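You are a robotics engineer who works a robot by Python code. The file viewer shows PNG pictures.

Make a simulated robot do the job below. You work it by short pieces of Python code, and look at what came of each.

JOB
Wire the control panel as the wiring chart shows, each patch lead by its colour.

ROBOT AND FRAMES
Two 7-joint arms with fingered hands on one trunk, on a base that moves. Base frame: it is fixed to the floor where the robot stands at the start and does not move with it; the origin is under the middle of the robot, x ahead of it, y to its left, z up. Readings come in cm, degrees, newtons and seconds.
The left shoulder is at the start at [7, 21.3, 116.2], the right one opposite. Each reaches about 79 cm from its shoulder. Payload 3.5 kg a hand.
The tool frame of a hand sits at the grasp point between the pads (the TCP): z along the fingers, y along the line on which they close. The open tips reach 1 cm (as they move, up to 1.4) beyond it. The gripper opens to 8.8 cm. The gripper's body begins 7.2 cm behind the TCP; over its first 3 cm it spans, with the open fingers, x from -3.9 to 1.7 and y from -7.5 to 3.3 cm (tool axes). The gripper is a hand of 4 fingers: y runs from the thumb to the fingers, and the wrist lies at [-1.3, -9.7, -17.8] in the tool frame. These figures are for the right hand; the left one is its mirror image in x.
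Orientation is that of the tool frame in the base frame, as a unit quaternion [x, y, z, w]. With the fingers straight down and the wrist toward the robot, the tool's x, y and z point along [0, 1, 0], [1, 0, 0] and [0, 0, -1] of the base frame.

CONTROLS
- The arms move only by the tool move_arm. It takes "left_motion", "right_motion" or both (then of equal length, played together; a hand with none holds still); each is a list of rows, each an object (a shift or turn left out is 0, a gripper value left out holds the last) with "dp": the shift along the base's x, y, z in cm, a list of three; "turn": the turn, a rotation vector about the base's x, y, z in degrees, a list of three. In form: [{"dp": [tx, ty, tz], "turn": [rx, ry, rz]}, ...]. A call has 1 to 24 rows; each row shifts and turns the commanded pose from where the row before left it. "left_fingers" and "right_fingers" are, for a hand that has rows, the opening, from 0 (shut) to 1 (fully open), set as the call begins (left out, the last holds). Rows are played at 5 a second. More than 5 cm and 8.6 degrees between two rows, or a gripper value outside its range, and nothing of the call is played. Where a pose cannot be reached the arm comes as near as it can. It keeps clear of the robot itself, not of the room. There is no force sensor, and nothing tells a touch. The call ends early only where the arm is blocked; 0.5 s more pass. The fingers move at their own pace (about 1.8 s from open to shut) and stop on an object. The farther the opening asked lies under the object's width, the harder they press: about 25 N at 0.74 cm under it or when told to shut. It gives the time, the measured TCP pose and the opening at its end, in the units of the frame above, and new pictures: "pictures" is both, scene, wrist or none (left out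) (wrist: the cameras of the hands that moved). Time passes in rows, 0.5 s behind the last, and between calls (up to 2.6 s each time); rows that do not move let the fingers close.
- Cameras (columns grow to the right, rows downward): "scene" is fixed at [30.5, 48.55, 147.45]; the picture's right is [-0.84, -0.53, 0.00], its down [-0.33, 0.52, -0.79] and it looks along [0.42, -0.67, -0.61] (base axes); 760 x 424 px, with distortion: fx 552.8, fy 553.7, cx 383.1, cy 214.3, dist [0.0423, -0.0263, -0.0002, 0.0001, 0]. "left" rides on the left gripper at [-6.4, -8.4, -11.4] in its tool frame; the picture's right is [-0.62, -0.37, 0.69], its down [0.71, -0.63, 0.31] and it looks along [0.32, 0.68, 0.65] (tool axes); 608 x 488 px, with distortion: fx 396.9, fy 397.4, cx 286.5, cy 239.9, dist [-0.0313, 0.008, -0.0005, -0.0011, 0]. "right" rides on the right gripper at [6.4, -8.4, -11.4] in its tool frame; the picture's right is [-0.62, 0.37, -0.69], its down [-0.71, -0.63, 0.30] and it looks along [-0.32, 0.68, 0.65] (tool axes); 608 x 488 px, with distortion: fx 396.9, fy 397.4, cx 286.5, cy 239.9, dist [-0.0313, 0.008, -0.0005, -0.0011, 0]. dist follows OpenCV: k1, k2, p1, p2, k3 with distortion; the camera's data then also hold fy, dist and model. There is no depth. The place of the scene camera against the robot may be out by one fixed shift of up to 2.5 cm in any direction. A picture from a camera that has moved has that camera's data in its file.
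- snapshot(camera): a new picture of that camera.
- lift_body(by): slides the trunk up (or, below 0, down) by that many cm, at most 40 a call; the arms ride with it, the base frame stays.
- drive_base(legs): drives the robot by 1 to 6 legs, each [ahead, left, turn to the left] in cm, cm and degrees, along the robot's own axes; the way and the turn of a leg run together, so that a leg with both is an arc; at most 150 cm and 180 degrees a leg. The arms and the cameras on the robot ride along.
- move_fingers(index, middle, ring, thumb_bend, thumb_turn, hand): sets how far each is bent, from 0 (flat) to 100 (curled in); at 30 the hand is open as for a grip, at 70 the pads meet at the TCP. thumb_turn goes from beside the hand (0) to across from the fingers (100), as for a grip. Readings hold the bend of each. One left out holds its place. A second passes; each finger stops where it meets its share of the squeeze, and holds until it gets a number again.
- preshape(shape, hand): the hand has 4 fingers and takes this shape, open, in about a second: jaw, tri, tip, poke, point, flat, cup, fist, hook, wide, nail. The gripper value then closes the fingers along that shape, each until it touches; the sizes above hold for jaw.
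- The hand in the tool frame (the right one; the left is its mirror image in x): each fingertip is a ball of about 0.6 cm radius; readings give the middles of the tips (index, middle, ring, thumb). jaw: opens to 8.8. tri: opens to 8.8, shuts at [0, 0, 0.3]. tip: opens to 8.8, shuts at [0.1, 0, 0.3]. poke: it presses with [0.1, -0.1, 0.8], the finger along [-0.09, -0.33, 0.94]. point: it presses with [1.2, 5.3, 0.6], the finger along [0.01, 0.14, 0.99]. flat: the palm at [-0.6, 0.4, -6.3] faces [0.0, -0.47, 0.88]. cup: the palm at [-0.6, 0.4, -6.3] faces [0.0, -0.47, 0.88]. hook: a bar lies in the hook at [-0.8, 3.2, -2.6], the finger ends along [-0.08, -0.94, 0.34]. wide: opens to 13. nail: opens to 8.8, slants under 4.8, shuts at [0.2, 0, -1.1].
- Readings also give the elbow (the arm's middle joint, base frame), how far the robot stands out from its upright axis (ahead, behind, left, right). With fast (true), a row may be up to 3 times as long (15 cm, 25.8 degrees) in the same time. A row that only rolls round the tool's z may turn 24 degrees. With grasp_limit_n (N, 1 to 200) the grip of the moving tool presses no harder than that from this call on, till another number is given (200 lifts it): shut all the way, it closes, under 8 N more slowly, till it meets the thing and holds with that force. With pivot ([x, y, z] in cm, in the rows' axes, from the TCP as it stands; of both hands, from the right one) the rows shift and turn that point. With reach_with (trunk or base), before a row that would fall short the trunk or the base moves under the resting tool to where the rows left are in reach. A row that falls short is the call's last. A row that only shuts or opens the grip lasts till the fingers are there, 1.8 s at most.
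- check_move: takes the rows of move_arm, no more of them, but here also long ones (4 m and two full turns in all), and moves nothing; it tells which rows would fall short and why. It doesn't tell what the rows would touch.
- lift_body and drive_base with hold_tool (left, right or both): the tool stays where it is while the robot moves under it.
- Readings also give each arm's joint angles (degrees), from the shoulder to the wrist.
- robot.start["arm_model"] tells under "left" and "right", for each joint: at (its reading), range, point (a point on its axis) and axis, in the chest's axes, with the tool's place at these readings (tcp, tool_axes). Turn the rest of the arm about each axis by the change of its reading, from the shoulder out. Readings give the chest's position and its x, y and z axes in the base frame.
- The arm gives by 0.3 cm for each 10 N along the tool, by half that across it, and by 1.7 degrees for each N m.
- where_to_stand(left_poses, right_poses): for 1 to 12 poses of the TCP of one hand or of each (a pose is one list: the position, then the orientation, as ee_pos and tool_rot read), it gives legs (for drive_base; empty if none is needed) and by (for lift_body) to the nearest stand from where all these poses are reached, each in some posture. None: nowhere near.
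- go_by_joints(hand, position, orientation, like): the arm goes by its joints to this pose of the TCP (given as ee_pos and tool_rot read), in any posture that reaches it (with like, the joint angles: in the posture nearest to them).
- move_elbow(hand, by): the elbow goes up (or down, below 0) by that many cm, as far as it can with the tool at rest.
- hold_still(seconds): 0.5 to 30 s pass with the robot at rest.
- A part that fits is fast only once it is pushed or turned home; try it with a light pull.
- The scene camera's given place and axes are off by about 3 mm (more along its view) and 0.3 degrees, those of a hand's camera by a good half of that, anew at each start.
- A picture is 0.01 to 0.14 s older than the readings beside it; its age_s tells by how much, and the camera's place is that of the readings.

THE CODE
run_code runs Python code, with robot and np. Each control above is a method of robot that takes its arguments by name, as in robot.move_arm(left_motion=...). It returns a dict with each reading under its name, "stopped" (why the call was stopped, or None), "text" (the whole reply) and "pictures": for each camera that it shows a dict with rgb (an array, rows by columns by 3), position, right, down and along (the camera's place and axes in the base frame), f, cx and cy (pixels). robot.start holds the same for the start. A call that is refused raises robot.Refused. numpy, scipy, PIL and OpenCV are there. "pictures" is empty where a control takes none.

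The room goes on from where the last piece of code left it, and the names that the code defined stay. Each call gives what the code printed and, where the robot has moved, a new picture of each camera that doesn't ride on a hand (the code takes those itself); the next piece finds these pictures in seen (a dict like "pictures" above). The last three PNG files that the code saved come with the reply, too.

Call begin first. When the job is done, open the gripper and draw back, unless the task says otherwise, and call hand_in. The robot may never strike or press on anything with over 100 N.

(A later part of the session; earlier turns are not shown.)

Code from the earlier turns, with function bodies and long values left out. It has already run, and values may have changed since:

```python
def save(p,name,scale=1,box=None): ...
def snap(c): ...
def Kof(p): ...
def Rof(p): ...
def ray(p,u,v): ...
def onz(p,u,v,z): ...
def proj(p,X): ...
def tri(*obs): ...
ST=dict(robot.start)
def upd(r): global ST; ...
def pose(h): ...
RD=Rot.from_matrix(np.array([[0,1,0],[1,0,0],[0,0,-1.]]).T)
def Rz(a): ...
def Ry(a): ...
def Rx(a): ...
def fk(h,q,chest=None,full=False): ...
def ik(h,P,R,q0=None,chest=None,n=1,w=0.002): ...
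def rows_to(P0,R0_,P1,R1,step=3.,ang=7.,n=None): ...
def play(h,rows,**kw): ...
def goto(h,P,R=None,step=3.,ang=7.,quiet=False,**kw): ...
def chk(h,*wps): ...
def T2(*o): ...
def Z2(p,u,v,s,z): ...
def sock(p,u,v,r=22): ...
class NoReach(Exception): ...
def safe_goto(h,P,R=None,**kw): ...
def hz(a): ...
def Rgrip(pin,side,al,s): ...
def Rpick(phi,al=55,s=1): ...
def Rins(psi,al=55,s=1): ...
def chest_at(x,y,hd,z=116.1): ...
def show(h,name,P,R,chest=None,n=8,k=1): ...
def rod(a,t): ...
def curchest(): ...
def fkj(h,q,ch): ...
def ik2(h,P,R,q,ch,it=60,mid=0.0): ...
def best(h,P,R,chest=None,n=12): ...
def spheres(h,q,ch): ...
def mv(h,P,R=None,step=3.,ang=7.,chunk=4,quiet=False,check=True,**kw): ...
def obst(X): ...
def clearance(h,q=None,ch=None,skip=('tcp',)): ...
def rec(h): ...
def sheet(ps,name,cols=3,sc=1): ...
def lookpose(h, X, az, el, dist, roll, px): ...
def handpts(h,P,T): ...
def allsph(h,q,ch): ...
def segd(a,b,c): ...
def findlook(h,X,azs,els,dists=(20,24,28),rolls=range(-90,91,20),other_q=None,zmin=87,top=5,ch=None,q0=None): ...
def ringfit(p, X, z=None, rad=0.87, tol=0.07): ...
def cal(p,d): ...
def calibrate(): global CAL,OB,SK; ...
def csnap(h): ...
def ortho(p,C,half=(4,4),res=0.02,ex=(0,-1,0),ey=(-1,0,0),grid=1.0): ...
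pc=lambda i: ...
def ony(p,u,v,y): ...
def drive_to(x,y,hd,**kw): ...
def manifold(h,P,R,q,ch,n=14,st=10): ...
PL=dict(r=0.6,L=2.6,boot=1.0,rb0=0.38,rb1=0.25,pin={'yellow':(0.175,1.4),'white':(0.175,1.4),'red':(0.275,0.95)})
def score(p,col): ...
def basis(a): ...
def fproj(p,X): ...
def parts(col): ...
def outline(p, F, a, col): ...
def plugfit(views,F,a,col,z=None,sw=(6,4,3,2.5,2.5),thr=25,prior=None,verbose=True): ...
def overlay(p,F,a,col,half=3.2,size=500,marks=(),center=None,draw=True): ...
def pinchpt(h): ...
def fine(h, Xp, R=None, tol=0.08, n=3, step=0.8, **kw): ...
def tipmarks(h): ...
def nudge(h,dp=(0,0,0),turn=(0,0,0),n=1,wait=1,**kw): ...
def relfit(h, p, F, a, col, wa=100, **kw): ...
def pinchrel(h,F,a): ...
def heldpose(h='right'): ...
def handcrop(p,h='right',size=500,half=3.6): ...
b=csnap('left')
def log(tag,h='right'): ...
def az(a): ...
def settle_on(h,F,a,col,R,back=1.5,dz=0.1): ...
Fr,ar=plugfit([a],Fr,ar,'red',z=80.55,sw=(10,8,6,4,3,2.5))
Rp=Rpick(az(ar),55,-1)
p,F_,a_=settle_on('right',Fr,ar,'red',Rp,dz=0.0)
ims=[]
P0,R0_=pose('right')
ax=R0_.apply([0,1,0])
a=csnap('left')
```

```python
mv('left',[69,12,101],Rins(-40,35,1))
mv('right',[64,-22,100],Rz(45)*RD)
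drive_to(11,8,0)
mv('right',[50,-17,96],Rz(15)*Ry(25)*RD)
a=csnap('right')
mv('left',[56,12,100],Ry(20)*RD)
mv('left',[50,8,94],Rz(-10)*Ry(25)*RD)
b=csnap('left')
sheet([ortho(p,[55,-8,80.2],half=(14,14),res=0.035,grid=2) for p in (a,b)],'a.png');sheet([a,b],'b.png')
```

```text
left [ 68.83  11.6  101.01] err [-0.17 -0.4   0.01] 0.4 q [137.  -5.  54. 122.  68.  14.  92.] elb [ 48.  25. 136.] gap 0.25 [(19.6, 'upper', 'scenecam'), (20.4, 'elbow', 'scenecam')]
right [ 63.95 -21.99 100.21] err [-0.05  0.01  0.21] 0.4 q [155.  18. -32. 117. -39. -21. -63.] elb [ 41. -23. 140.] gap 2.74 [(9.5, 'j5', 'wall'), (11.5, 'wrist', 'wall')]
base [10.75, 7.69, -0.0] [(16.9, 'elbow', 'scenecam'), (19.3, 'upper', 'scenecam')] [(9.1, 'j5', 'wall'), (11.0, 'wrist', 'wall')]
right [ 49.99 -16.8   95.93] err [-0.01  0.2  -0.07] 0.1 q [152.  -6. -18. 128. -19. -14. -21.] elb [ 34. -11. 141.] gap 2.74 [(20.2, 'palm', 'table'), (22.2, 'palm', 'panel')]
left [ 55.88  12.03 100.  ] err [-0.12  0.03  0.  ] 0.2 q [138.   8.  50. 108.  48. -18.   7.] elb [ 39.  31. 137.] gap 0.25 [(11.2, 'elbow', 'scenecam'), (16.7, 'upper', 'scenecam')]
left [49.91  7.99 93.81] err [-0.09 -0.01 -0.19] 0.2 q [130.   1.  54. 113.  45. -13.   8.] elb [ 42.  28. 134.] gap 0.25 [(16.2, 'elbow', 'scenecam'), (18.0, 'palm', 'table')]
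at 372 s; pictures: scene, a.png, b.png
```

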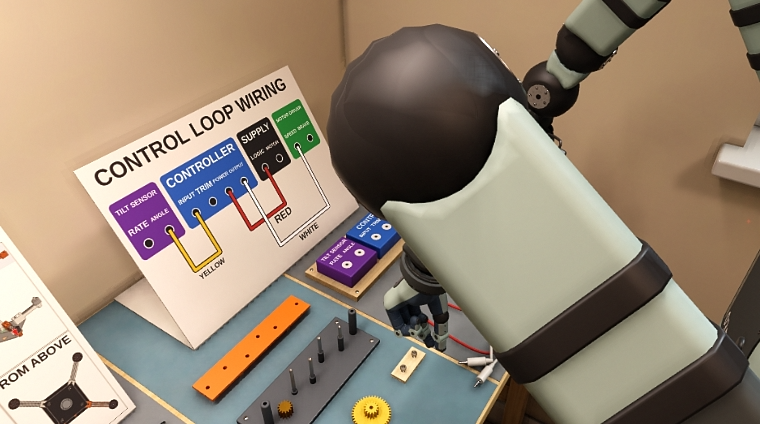

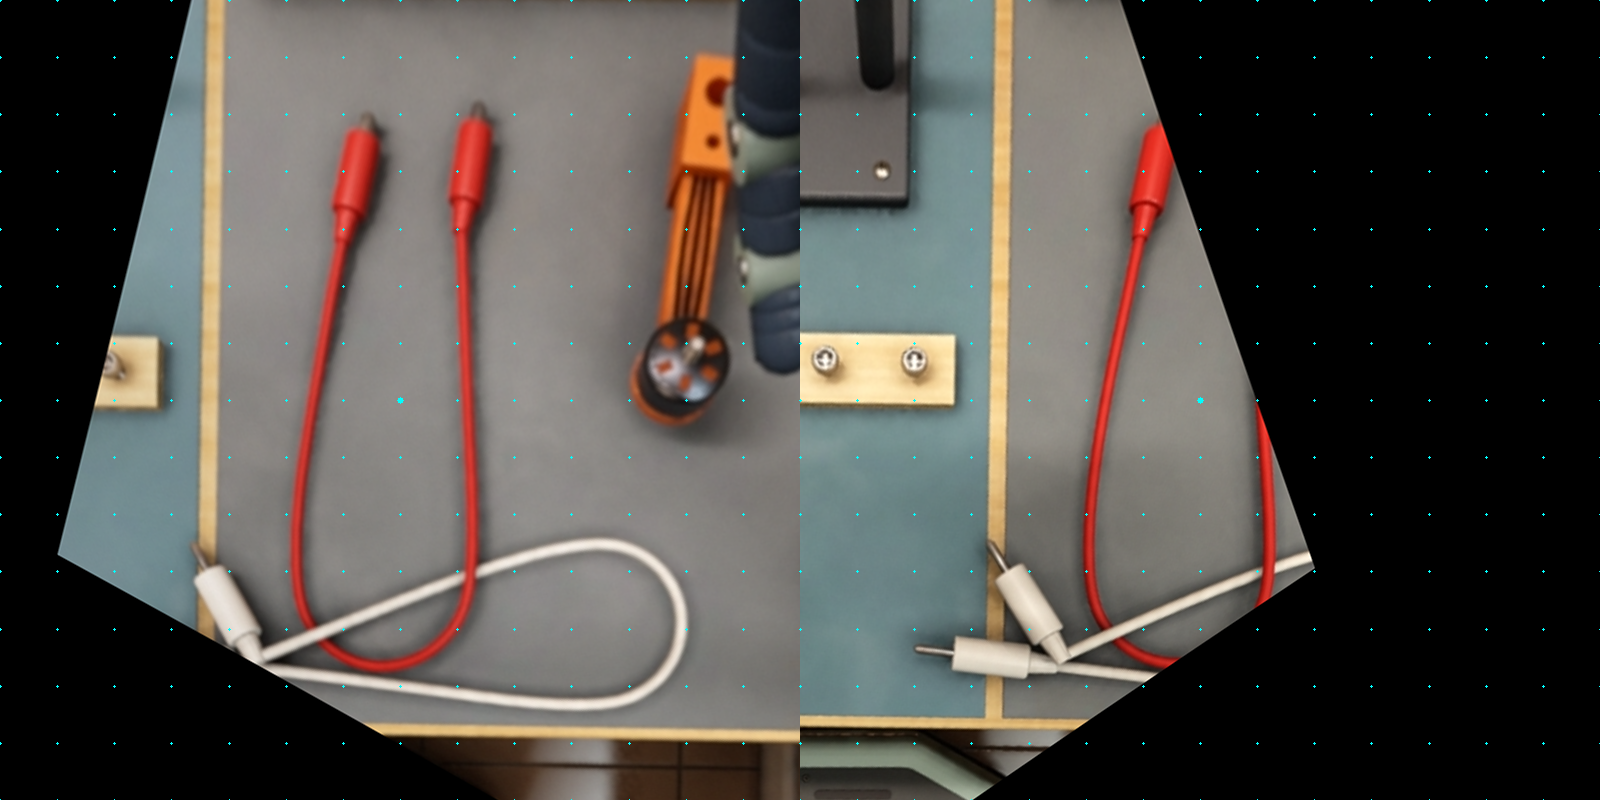

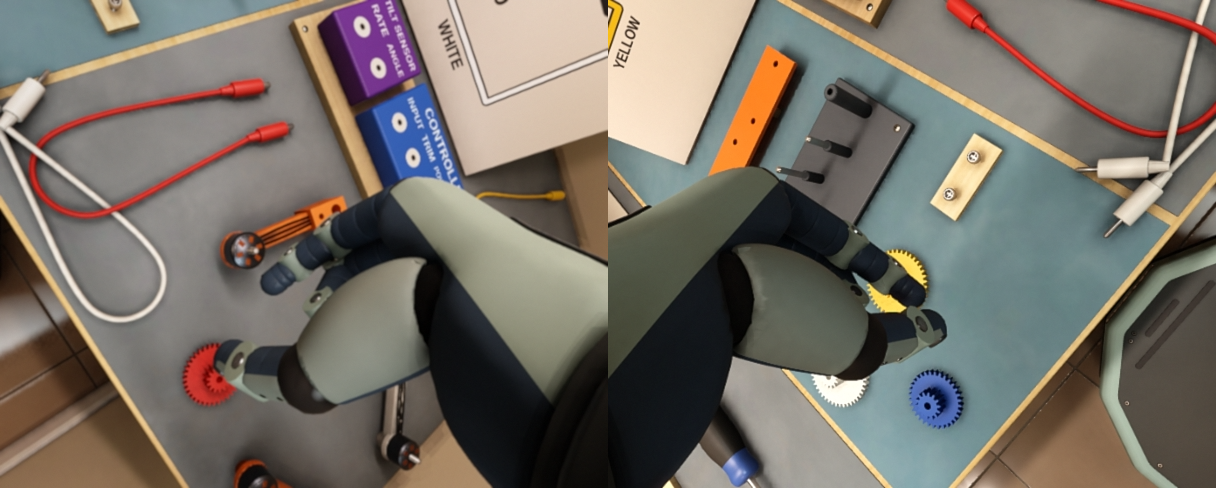

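```python
mv('right',[56,-26,103],Rz(15)*Ry(10)*RD)
FA,aA=plugfit([b],[49.0,-1.35,80.55],hz(33),'white',z=80.55)
FB,aB=plugfit([b],[46.1,0.6,80.55],hz(86),'white',z=80.55)
Rp=Rpick(az(aA),90,1)
play('left',[{}],fingers=0.24)
mv('left',[48,-1,88],Rp)
c=csnap('left')
FA,aA=plugfit([c],FA,aA,'white',z=80.55);FB,aB=plugfit([c],FB,aB,'white',z=80.55)
sheet([c,overlay(c,FA,aA,'white',size=488),overlay(c,FB,aB,'white',size=488)],'a.png')
```

```text
right [ 55.97 -26.34 102.87] err [-0.03 -0.34 -0.13] 0.1 q [158.   9. -31. 116. -25. -19. -33.] elb [ 31. -19. 142.] gap 2.74 [(12.2, 'wrist', 'wall'), (12.3, 'j5', 'wall')]
F [48.95 -1.22 80.55] a [ 0.84  0.54 -0.  ] az 32.4 n [128] med 0.35 bias [-0.36]
F [46.16  0.67 80.55] a [ 0.12  0.99 -0.  ] az 82.9 n [121] med 0.16 bias [-0.4]
left [48.15 -0.99 88.18] err [0.15 0.01 0.18] 0.2 q [119.  -2.  49. 119.  19.  22. -38.] elb [ 45.  26. 129.] gap 1.78 [(12.7, 'palm', 'table'), (17.1, 'cuff', 'table')]
F [48.84 -1.33 80.55] a [ 0.82  0.57 -0.  ] az 35.1 n [126] med 0.29 bias [-0.46]
F [46.05  0.54 80.55] a [ 0.13  0.99 -0.  ] az 82.5 n [141] med 0.29 bias [-0.32]
at 377 s; pictures: scene, a.png
```

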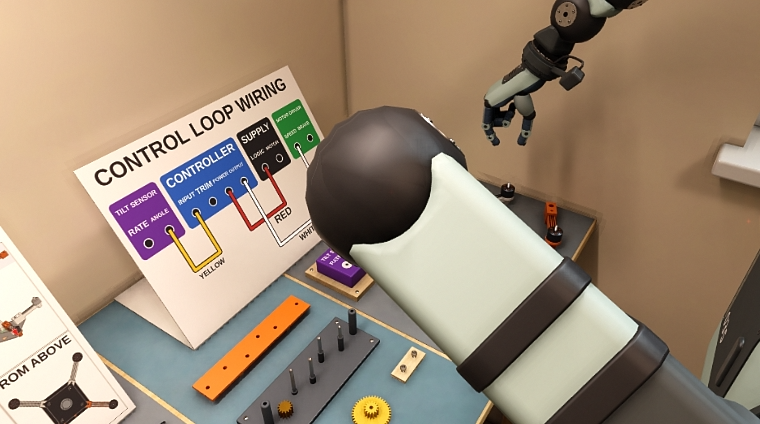

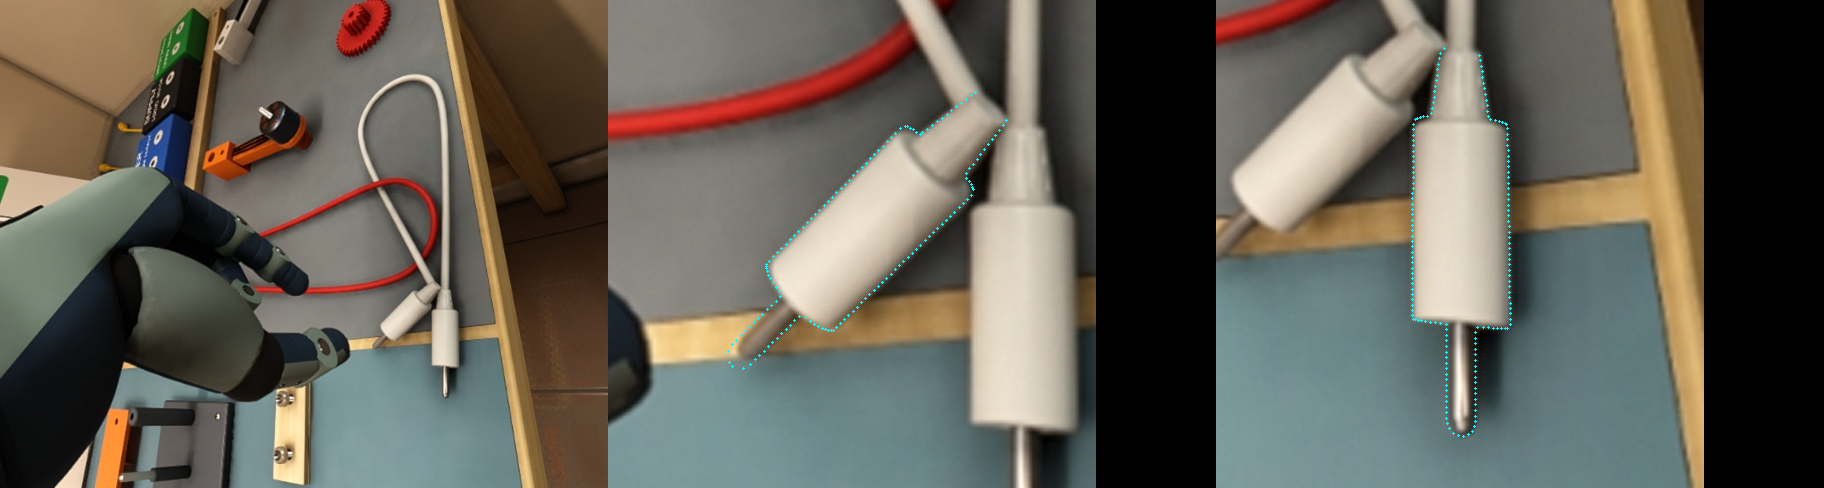

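```python
PL['r']=0.58;PL['pin']['white']=PL['pin']['yellow']=(0.175,1.35)
Rp=Rpick(az(aA),90,1)
p,F_,a_=settle_on('left',FA,aA,'white',Rp,back=0.9,dz=0.05)
ims=[handcrop(p,'left',size=400)]
play('left',[{}],fingers=0.0,grasp_limit_n=5);upd(robot.hold_still(seconds=2));log('shut','left')
nudge('left',[0,0,1.6],n=2);log('lift','left')
sheet(ims,'a.png',cols=4)
```

```text
pinch [47.88 -1.87 82.93] err [-0.22 -0.02 -0.12] 0.2 gap 1.78 (7.9, 'palm', 'table')
  pinch [48.2  -1.78 81.21] err [ 0.1   0.07 -0.04] 0.3 gap 1.78 (6.1, 'palm', 'table')
F [48.72 -1.36 80.43] a [ 0.85  0.49 -0.17] az 30.1 n [124] med 0.23 bias [0.53]
pinch: behind face 0.78, left -0.11, above axis 0.66
F [48.85 -1.26 80.52] a [ 0.86  0.5  -0.08] az 29.9 n [108] med 0.12 bias [0.49]
pinch: behind face 1.17, left -0.04, above axis -0.04
shut 384.0 0.49 [-0.02, 0.99, 0.44] [-0.01, -0.96, 0.3] [65.0, 100.0, 100.0, 69.0, 100.0]
lift 384.8 0.5 [-0.02, 0.99, 0.44] [-0.01, -0.96, 0.3] [65.0, 100.0, 100.0, 69.0, 100.0]
at 385 s; pictures: scene, a.png
```

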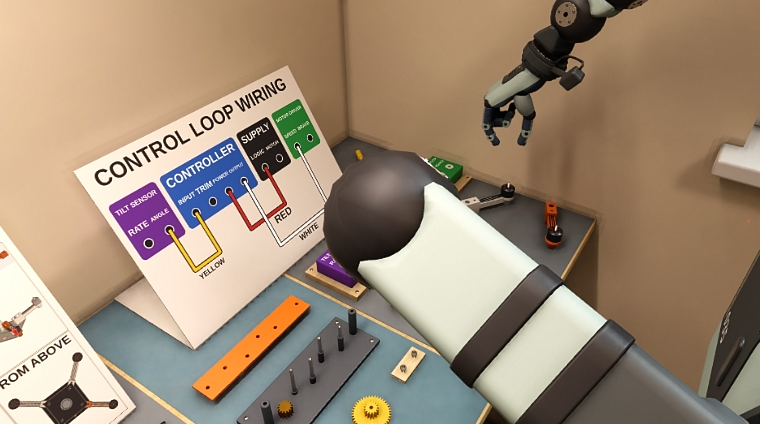

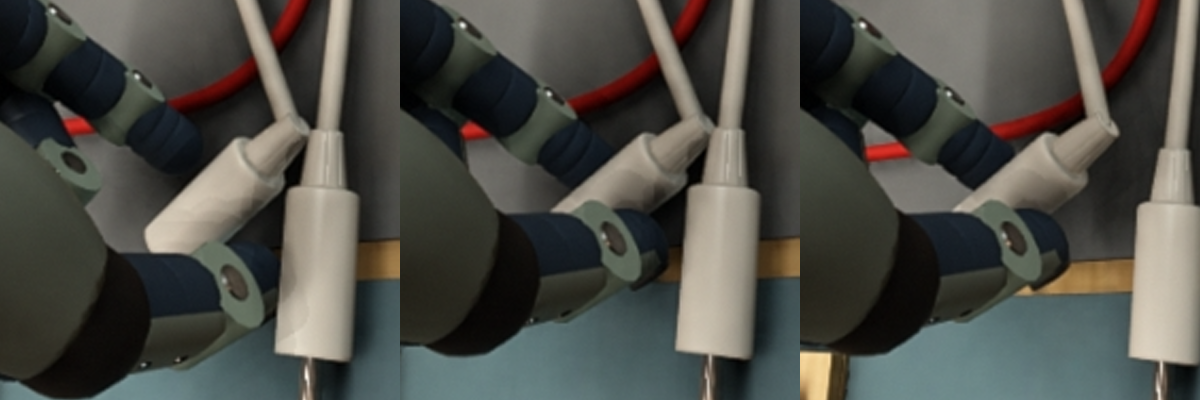

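```python
nudge('left',[5,-1.5,0.3],turn=[0,0,-10],n=5);log('m1','left')
nudge('left',[3,-4.3,0],turn=[0,0,-12],n=5);log('m2','left')
print(pinchpt('left'))
c=csnap('left')
sheet(ims,'a.png',cols=5);save(c,'b.png',1.5)
```

```text
m1 386.3 0.41 [-0.03, 1.06, 0.45] [-0.09, -0.87, 0.26] [64.0, 100.0, 100.0, 69.0, 100.0]
m2 387.7 0.29 [-0.07, 1.07, 0.43] [-0.09, -0.87, 0.26] [64.0, 100.0, 100.0, 69.0, 100.0]
[56.   -7.89 82.66]
at 388 s; pictures: scene, a.png, b.png
```

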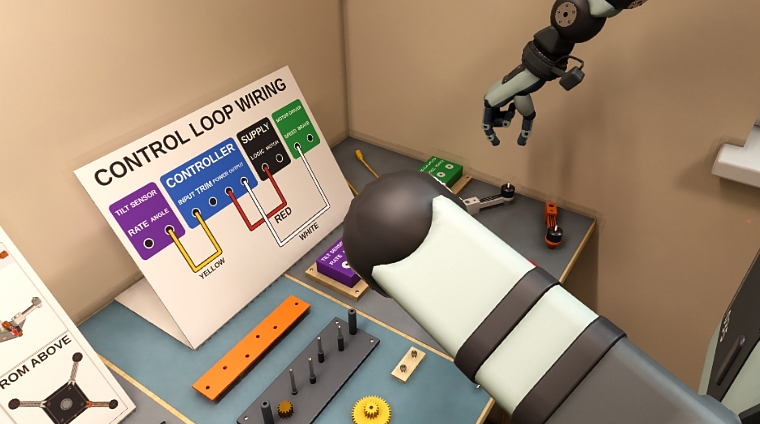

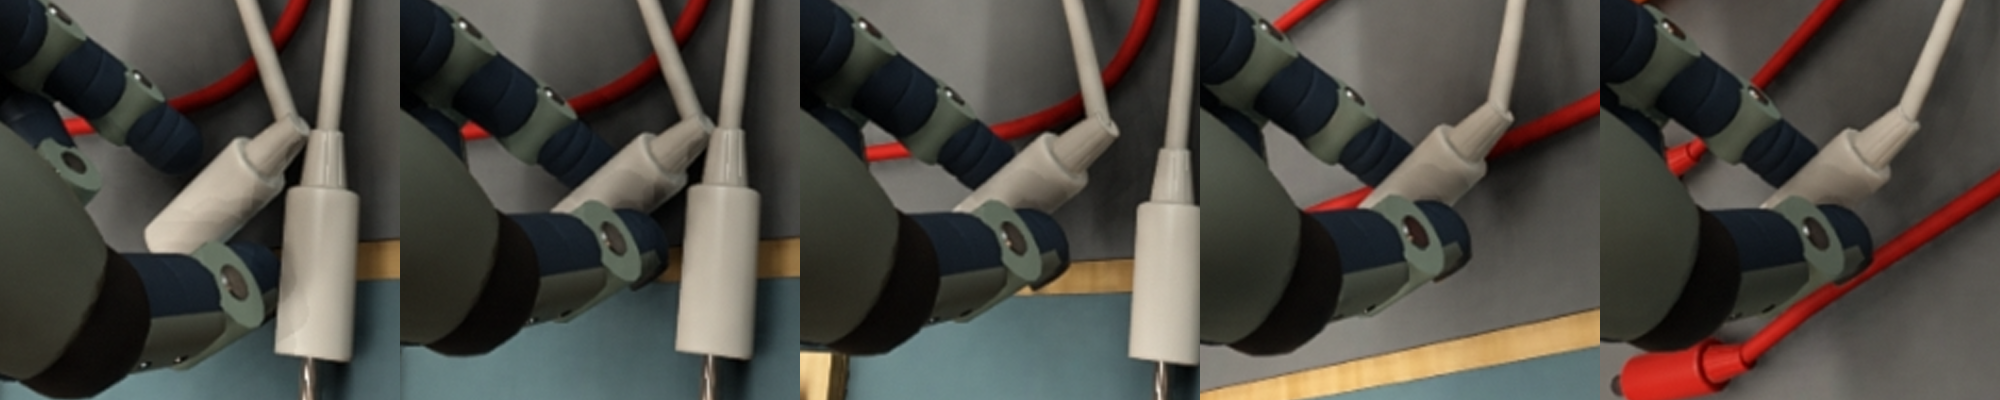

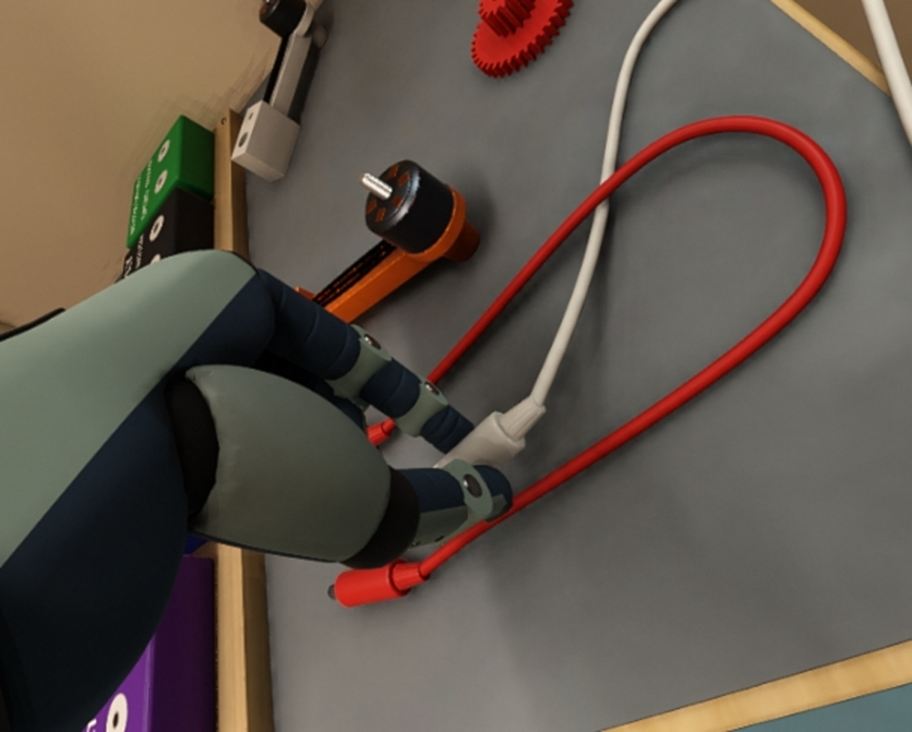

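```python
a=csnap('right')
print(pose('right')[0])
try:
    mv('right',[47,-24,99],Rz(35)*Ry(20)*RD)
except NoReach as e: print(e)
a2=csnap('right')
sheet([a,a2],'a.png',sc=1.4)
```

```text
[ 55.99 -26.25 103.12]
right [ 47.05 -23.71  98.9 ] err [ 0.05  0.29 -0.1 ] 0.4 q [158.   4. -34. 130. -27. -20. -56.] elb [ 31. -17. 143.] gap 2.74 [(14.4, 'j5', 'wall'), (14.7, 'wrist', 'wall')]
at 389 s; pictures: scene, a.png
```

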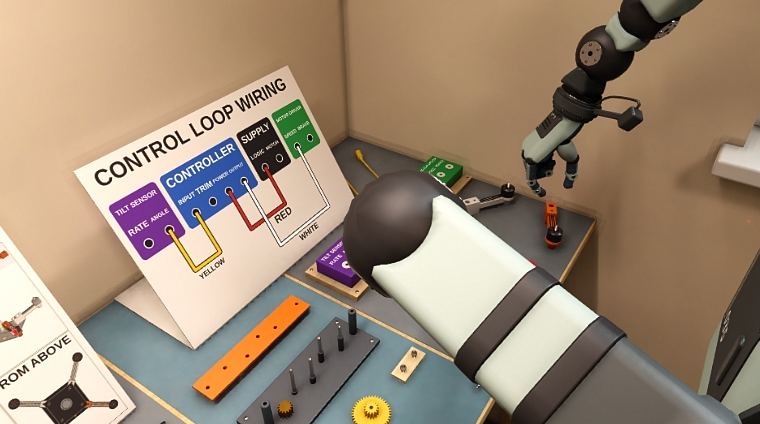

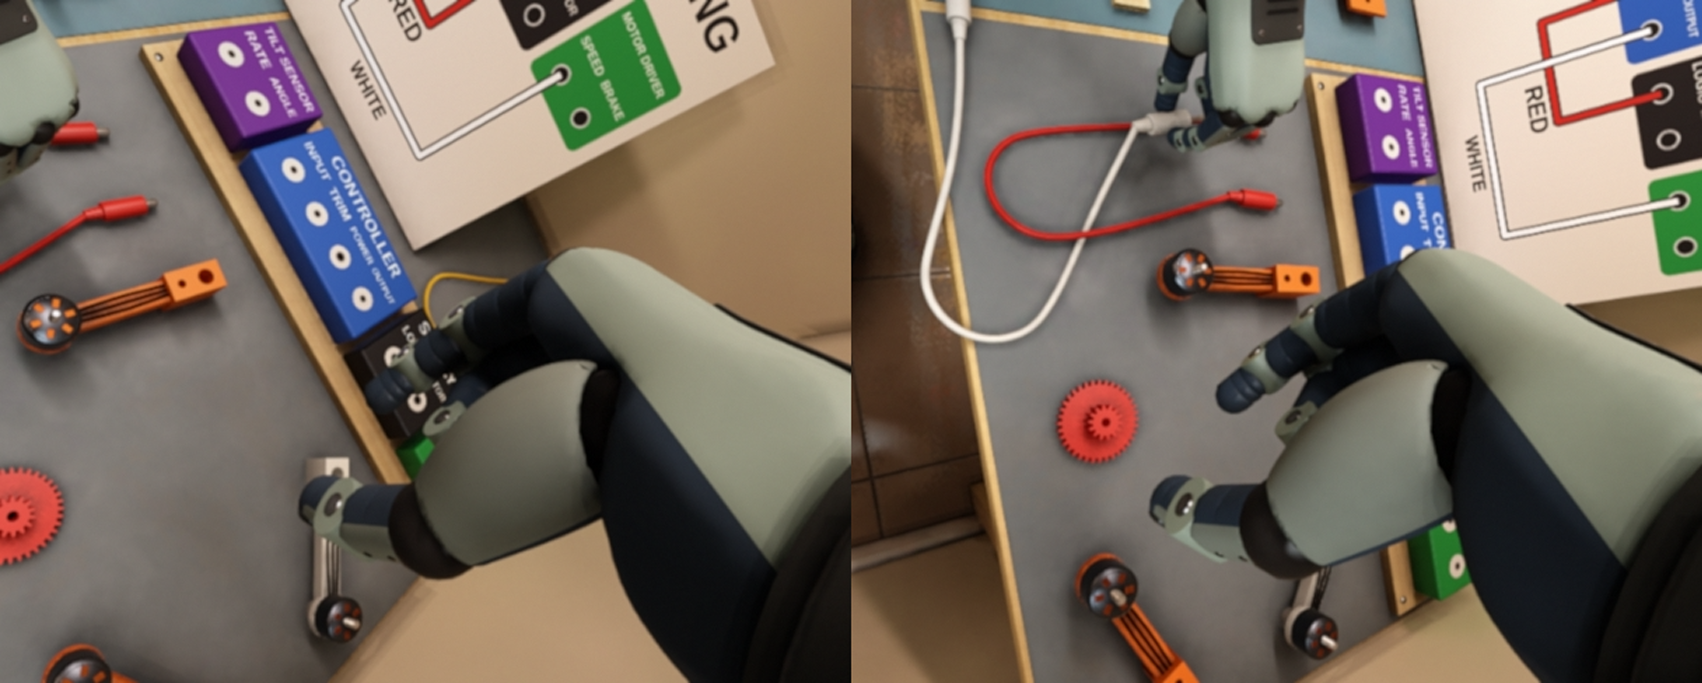

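```python
nudge('left',[1.0,-0.3,-1.0],n=2,wait=0);print(pinchpt('left'))
nudge('left',[0,0,80.72-pinchpt('left')[2]],n=2)
play('left',[{}]*4,fingers=0.24)
nudge('left',[0,0,6],n=3)
a2=csnap('right')
mv('left',[47,0,88],Rpick(83,90,1))
c=csnap('left');FB,aB=plugfit([c],FB,aB,'white',z=80.55,sw=(12,8,6,4,3,2.5))
sheet([a2,c,overlay(c,FB,aB,'white',size=488)],'a.png')
```

```text
[56.91 -8.2  81.62]
left [46.98 -0.16 88.07] err [-0.02 -0.16  0.07] 0.2 q [116. -21.  64. 115.  71.  22.  39.] elb [ 43.  17. 126.] gap 2.25 [(12.6, 'palm', 'table'), (17.2, 'cuff', 'table')]
F [45.7   0.56 80.55] a [ 0.12  0.99 -0.  ] az 83.0 n [136] med 0.26 bias [-0.03]
at 398 s; pictures: scene, a.png
```

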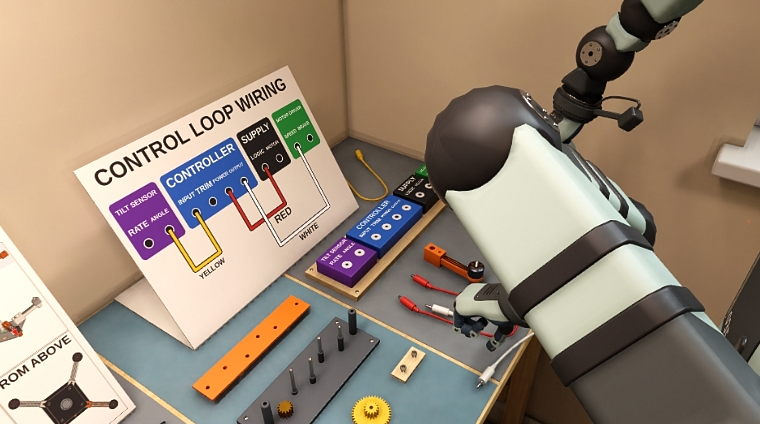

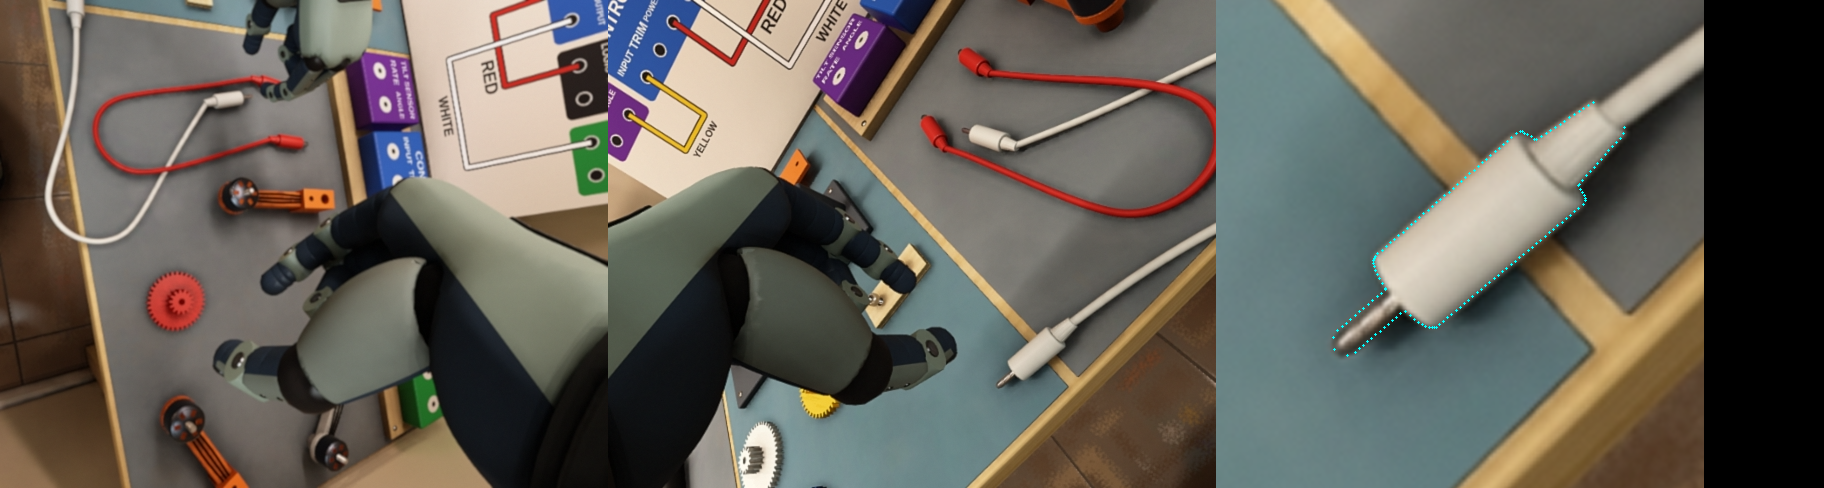

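```python
upd(robot.preshape(shape='nail',hand='left'));play('left',[{}]*6,fingers=0.27)
for al in (45,55,65,75):
    show('left',f'B {al}',FB-1.85*aB,Rpick(az(aB),al,1))
    t=robot.check_move(left_motion=rows_to(*pose('left'),FB-1.85*aB,Rpick(az(aB),al,1),n=6))['text'];print(t[:200])
```

```text
B 45 none
left hand would fall short: row 1, 2, 3, 4, 5, 6 (row 1: the arm would meet the robot's body; short by 1.1 cm and 7.0 degrees; no clear posture reaches the last pose from here; it does with the base -
   B 55 none
left hand would fall short: row 2, 3, 4, 5, 6 (row 2: joint 2, 5 at its end (1 is at the shoulder); short by 1.2 cm and 5.0 degrees; the last pose is in reach with the trunk moved by 5.0 cm; with reac
   B 65 none
left hand would fall short: row 2, 3, 4, 5, 6 (row 2: the arm would meet the robot's body; short by 1.2 cm and 4.0 degrees; the last pose is in reach with the trunk moved by 5.0 cm; with reach_with th
   B 75 none
left hand would fall short: row 3, 4, 5, 6 (row 3: the arm would meet the robot's body; short by 1.2 cm and 2.0 degrees; another posture of the arm reaches the last pose; with reach_with the robot loo
at 401 s; pictures: scene
```

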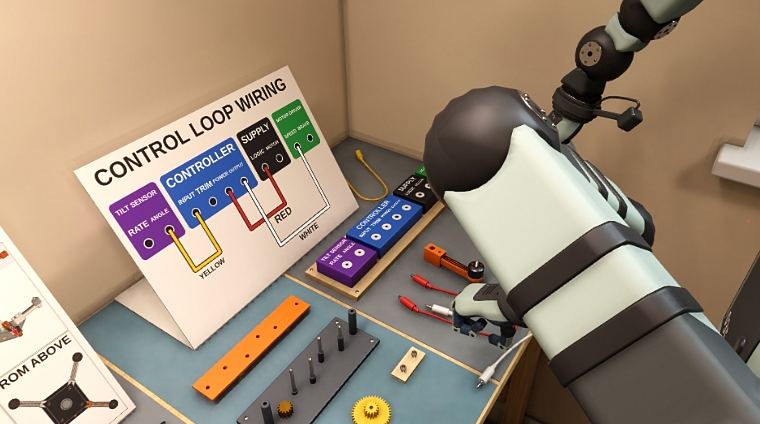

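```python
nudge('left',[1,1,5],n=2)
for base in [(2,0,0),(-2,-2,0)]:
    ch=chest_at(*base);show('left',str(base),FB-1.85*aB,Rpick(83,45,1),ch);show('left',' ins',[50,0,90],Rins(-70,45,1),ch)
mv('right',[52,-22,101],Rz(25)*Ry(15)*RD)
drive_to(-1,-2,0)
Rp=Rpick(az(aB),45,1)
mv('left',FB-1.85*aB+[0,0,6],Rp)
c=csnap('left');FB,aB=plugfit([c],FB,aB,'white',z=80.55,sw=(12,8,6,4,3,2.5))
sheet([c,overlay(c,FB,aB,'white',size=488)],'a.png')
```

```text
(2, 0, 0) none
    ins margin 21 [ 84.  35.  73. 123.  30.  59.   2.] elbow [ 35.  36. 113.] wrist [ 36.   9. 102.]
   (-2, -2, 0) none
    ins margin 28 [ 87.  37.  70. 116.  23.  50.  -5.] elbow [ 30.  35. 114.] wrist [ 36.   9. 102.]
right [ 51.74 -21.93 101.29] err [-0.26  0.07  0.29] 0.3 q [159.   3. -29. 124. -26. -20. -40.] elb [ 31. -16. 143.] gap 2.74 [(15.9, 'j5', 'wall'), (16.3, 'wrist', 'wall')]
base [-0.93, -1.62, -0.2] [(19.3, 'palm', 'table'), (25.4, 'cuff', 'table')] [(6.2, 'j5', 'wall'), (6.6, 'wrist', 'wall')]
Traceback (most recent call last):
  File "code47", line 8, in <module>
    mv('left',FB-1.85*aB+[0,0,6],Rp)
    ~~^^^^^^^^^^^^^^^^^^^^^^^^^^^^^^
  File "code13", line 25, in mv
    if not t.startswith('every row is in reach'): raise NoReach(t)
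                                                  ^^^^^^^^^^^^^^^^
NoReach: left hand would fall short: row 4, 5, 6, 7, 8 (row 4: the arm would meet the robot's body; short by 0.8 cm and 3.0 degrees; the last pose is in reach with the trunk moved by 5.0 cm; with reach_with the robot looks for a place from which the rows are in reach)
left fingertips at the last pose, as now bent (base frame): [[47.1, -2.4, 87.3], [44.9, -3.5, 90.0], [44.7, -3.0, 91.4], [43.5, -1.9, 87.3]]
at 405 s; pictures: scene
```

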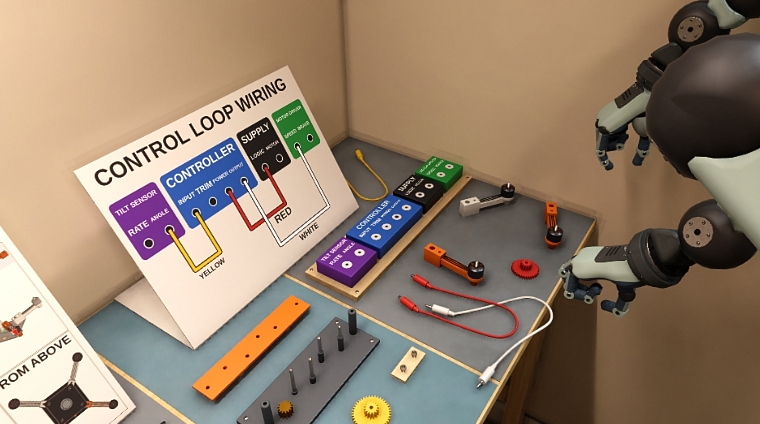

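```python
mv('right',[46,-24,103],Rz(15)*Ry(10)*RD)
drive_to(5,0,0)
Rp=Rpick(az(aB),90,1)
mv('left',FB-1.5*aB+[0,0,6],Rp)
c=csnap('left');FB,aB=plugfit([c],FB,aB,'white',z=80.55,sw=(12,8,6,4,3,2.5))
def settle_on(h,F,a,col,R,back=1.5,dz=0.1):
    G=F-back*a
    def rf(p):
        d=F-p['position'];d/=np.linalg.norm(d)
        return plugfit([p],F,a,col,prior=lambda Fn,an:np.r_[20*((Fn-F)@d),30*(an-a),300*(an[2]-a[2])],sw=(8,6,4,3,2.5),verbose=False)
    fine(h,G+[0,0,2.5],R,n=1,step=2)
    fine(h,G+[0,0,0.8],R,n=1,step=1)
    p=csnap(h);F_,a_=rf(p);pinchrel(h,F_,a_)
    d=(F_-back*a_)-pinchpt(h)
    nudge(h,[d[0],d[1],0],wait=0);nudge(h,[0,0,d[2]+dz])
    p=csnap(h);F_,a_=rf(p);pinchrel(h,F_,a_)
    return p,F_,a_
p,F_,a_=settle_on('left',FB,aB,'white',Rpick(az(aB),90,1),back=1.5,dz=0.05)
ims=[handcrop(p,'left',size=400)]
play('left',[{}],fingers=0.0,grasp_limit_n=5);upd(robot.hold_still(seconds=1.5));log('shut','left')
nudge('left',[0,0,1.6],n=2);log('lift','left')
sheet(ims,'a.png',cols=4)
```

```text
right [ 46.02 -23.88 102.98] err [ 0.02  0.12 -0.02] 0.1 q [158.  -5. -15. 120. -22. -14. -15.] elb [ 19. -21. 143.] gap 2.74 [(13.8, 'j5', 'wall'), (14.5, 'wrist', 'wall')]
base [5.12, -0.14, -0.1] [(17.9, 'palm', 'table'), (23.2, 'cuff', 'table')] [(15.5, 'j5', 'wall'), (16.2, 'wrist', 'wall')]
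left [45.59 -0.92 86.45] err [ 0.07  0.   -0.1 ] 0.3 q [114.  -6.  55. 121.  62.  30.  27.] elb [ 39.  16. 126.] gap 2.45 [(11.3, 'palm', 'table'), (16.1, 'cuff', 'table')]
F [45.61  0.57 80.55] a [ 0.12  0.99 -0.  ] az 83.1 n [134] med 0.20 bias [0.05]
  pinch [45.29 -0.84 83.04] err [-0.15  0.08 -0.01] 0.3 gap 2.45 (6.7, 'palm', 'table')
  pinch [45.48 -0.9  81.57] err [0.05 0.02 0.22] 0.3 gap 2.45 (5.2, 'palm', 'table')
pinch: behind face 1.55, left -0.15, above axis 1.07
pinch: behind face 1.44, left 0.35, above axis 0.09
shut 415.2 0.7 [-0.32, 0.85, -1.13] [-0.18, -1.27, -1.22] [74.0, 100.0, 100.0, 50.0, 100.0]
lift 416.1 0.68 [-0.35, 0.85, -0.98] [-0.22, -1.21, -1.18] [74.0, 100.0, 100.0, 50.0, 100.0]
at 416 s; pictures: scene, a.png
```

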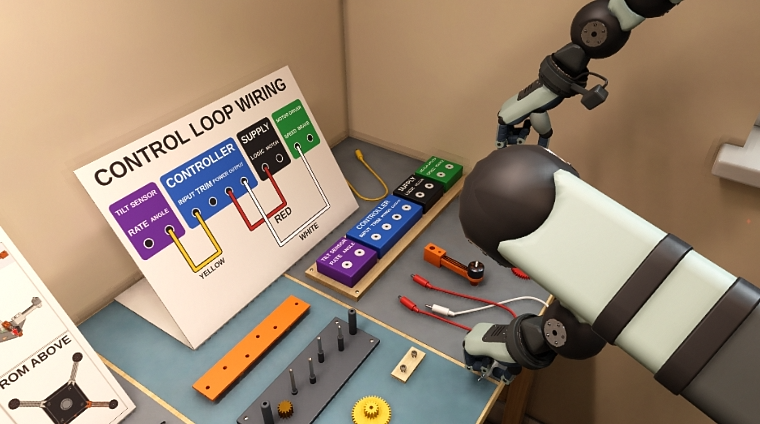

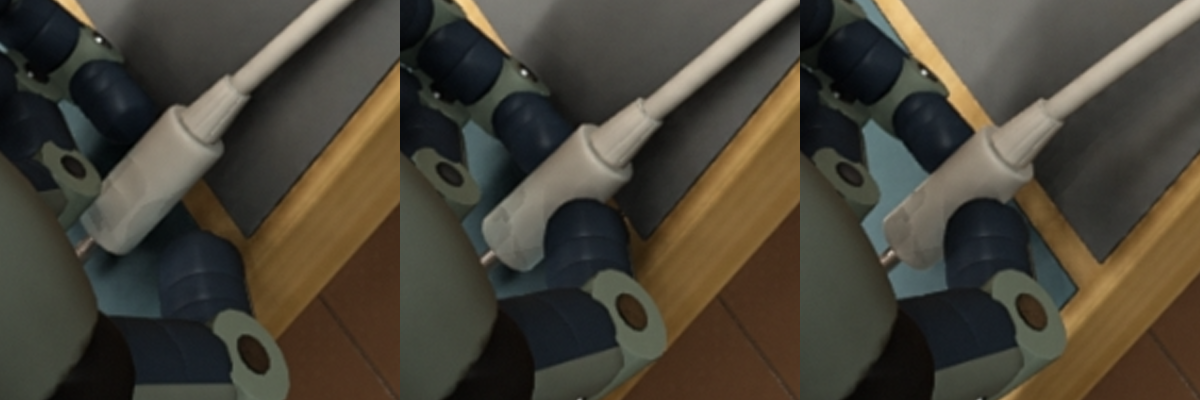

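```python
ims=[]
play('left',[{}]*2,fingers=0.0,grasp_limit_n=8)
nudge('left',[5,2.5,1],n=5);log('in','left')
nudge('left',[0,0,6],n=4);log('up','left')
ax=-pose('left')[1].apply([0,1,0])
for k in range(4):
    nudge('left',[0,0,0],turn=ax*18,n=3);log('pitch','left')
    print(pose('left')[1].apply([1,0,0]),clearance('left'))
    if ST['left_finger_gap']<0.3: break
sheet(ims,'a.png',cols=3)
```

```text
in 418.5 0.57 [-0.35, 0.65, -0.98] [-0.19, -1.25, -1.25] [74.0, 100.0, 100.0, 50.0, 100.0]
up 420.0 0.56 [-0.35, 0.65, -0.98] [-0.27, -1.13, -1.08] [75.0, 100.0, 100.0, 50.0, 100.0]
pitch 421.4 0.56 [-0.35, 0.65, -0.98] [-0.27, -1.13, -1.08] [75.0, 100.0, 100.0, 50.0, 100.0]
[ 0.11  0.95 -0.3 ] [(11.9, 'palm', 'table'), (15.9, 'cuff', 'table')]
pitch 423.1 0.56 [-0.35, 0.65, -0.98] [-0.27, -1.13, -1.08] [75.0, 100.0, 100.0, 50.0, 100.0]
[ 0.09  0.8  -0.59] [(10.6, 'palm', 'table'), (13.7, 'cuff', 'table')]
pitch 424.6 0.56 [-0.35, 0.65, -0.98] [-0.27, -1.13, -1.08] [75.0, 100.0, 100.0, 50.0, 100.0]
[ 0.06  0.58 -0.81] [(8.5, 'palm', 'table'), (10.4, 'cuff', 'table')]
pitch 426.0 0.66 [-0.38, 0.63, -1.08] [-0.29, -1.25, -1.03] [75.0, 100.0, 100.0, 50.0, 100.0]
[ 0.04  0.31 -0.95] [(6.2, 'palm', 'table'), (6.6, 'cuff', 'table')]
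at 426 s; pictures: scene, a.png
```

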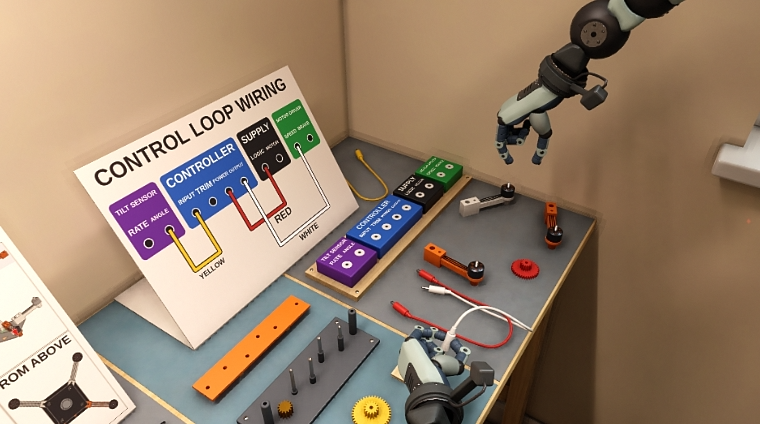

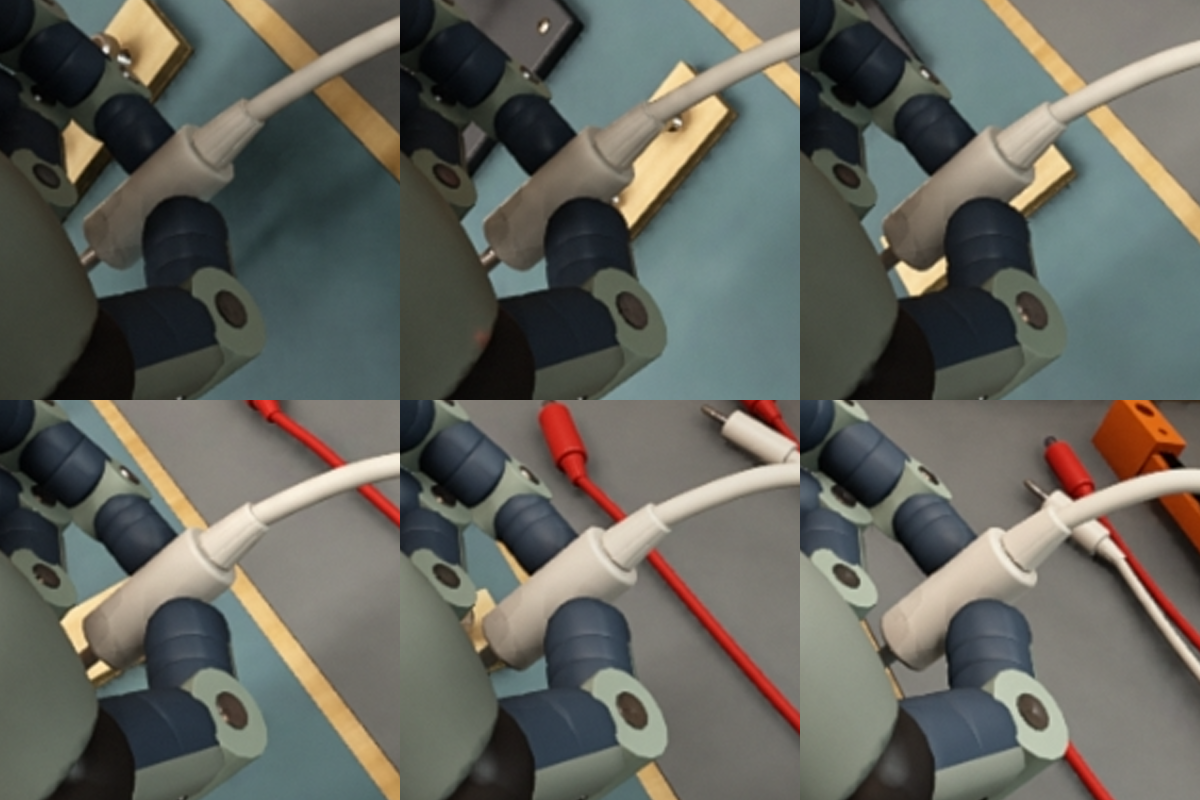

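```python
nudge('left',[0,0,0],turn=-ax*72,n=10)
Rp=Rpick(35,90,1)
fine('left',np.array([49.8,1.5,83.5]),Rp,n=1,step=2)
fine('left',np.array([49.8,1.5,80.8]),Rp,n=1,step=1);log('down','left')
play('left',[{}]*4,fingers=0.27)
nudge('left',[0,0,5],n=3)
c=csnap('left');FB,aB=plugfit([c],np.array([49.8,1.5,80.55])+1.5*hz(35),hz(35),'white',z=80.55,sw=(12,8,6,4,3,2.5))
Rp=Rpick(az(aB),45,1)
mv('left',FB-1.85*aB+[0,0,5],Rp)
d=csnap('left');FB,aB=plugfit([c,d],FB,aB,'white',z=80.55)
mv('right',[50,-24,100],Rz(35)*Ry(15)*RD)
a=csnap('right')
sheet([c,d,a,overlay(c,FB,aB,'white',size=488),overlay(d,FB,aB,'white',size=488)],'a.png')
```

```text
pinch [50.    1.58 83.44] err [ 0.2   0.08 -0.06] 0.2 gap 0.56 (7.0, 'palm', 'table')
  pinch [49.71  1.31 80.91] err [-0.09 -0.19  0.11] 0.2 gap 0.52 (4.4, 'palm', 'table')
down 432.8 0.52 [-0.36, 0.65, -1.01] [-0.18, -1.23, -1.14] [75.0, 100.0, 100.0, 50.0, 100.0]
F [51.03  2.14 80.55] a [ 0.77  0.64 -0.  ] az 39.8 n [144] med 0.32 bias [-0.35]
left [49.56  0.57 85.64] err [-0.05 -0.38  0.09] 0.3 q [108. -21.  46. 115.  76.  48. -10.] elb [ 38.   9. 123.] gap 2.45 [(8.5, 'palm', 'table'), (10.0, 'cam', 'table')]
F [50.73  2.16 80.91] a [ 0.81  0.57 -0.14] az 35.4 n [137, 76] med 0.28 bias [-0.84 -0.11]
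right [ 50.09 -23.91  99.96] err [ 0.09  0.09 -0.04] 0.2 q [153.  -1. -19. 118. -28. -19. -37.] elb [ 28. -22. 141.] gap 2.74 [(12.3, 'j5', 'wall'), (13.5, 'wrist', 'wall')]
at 440 s; pictures: scene, a.png
```

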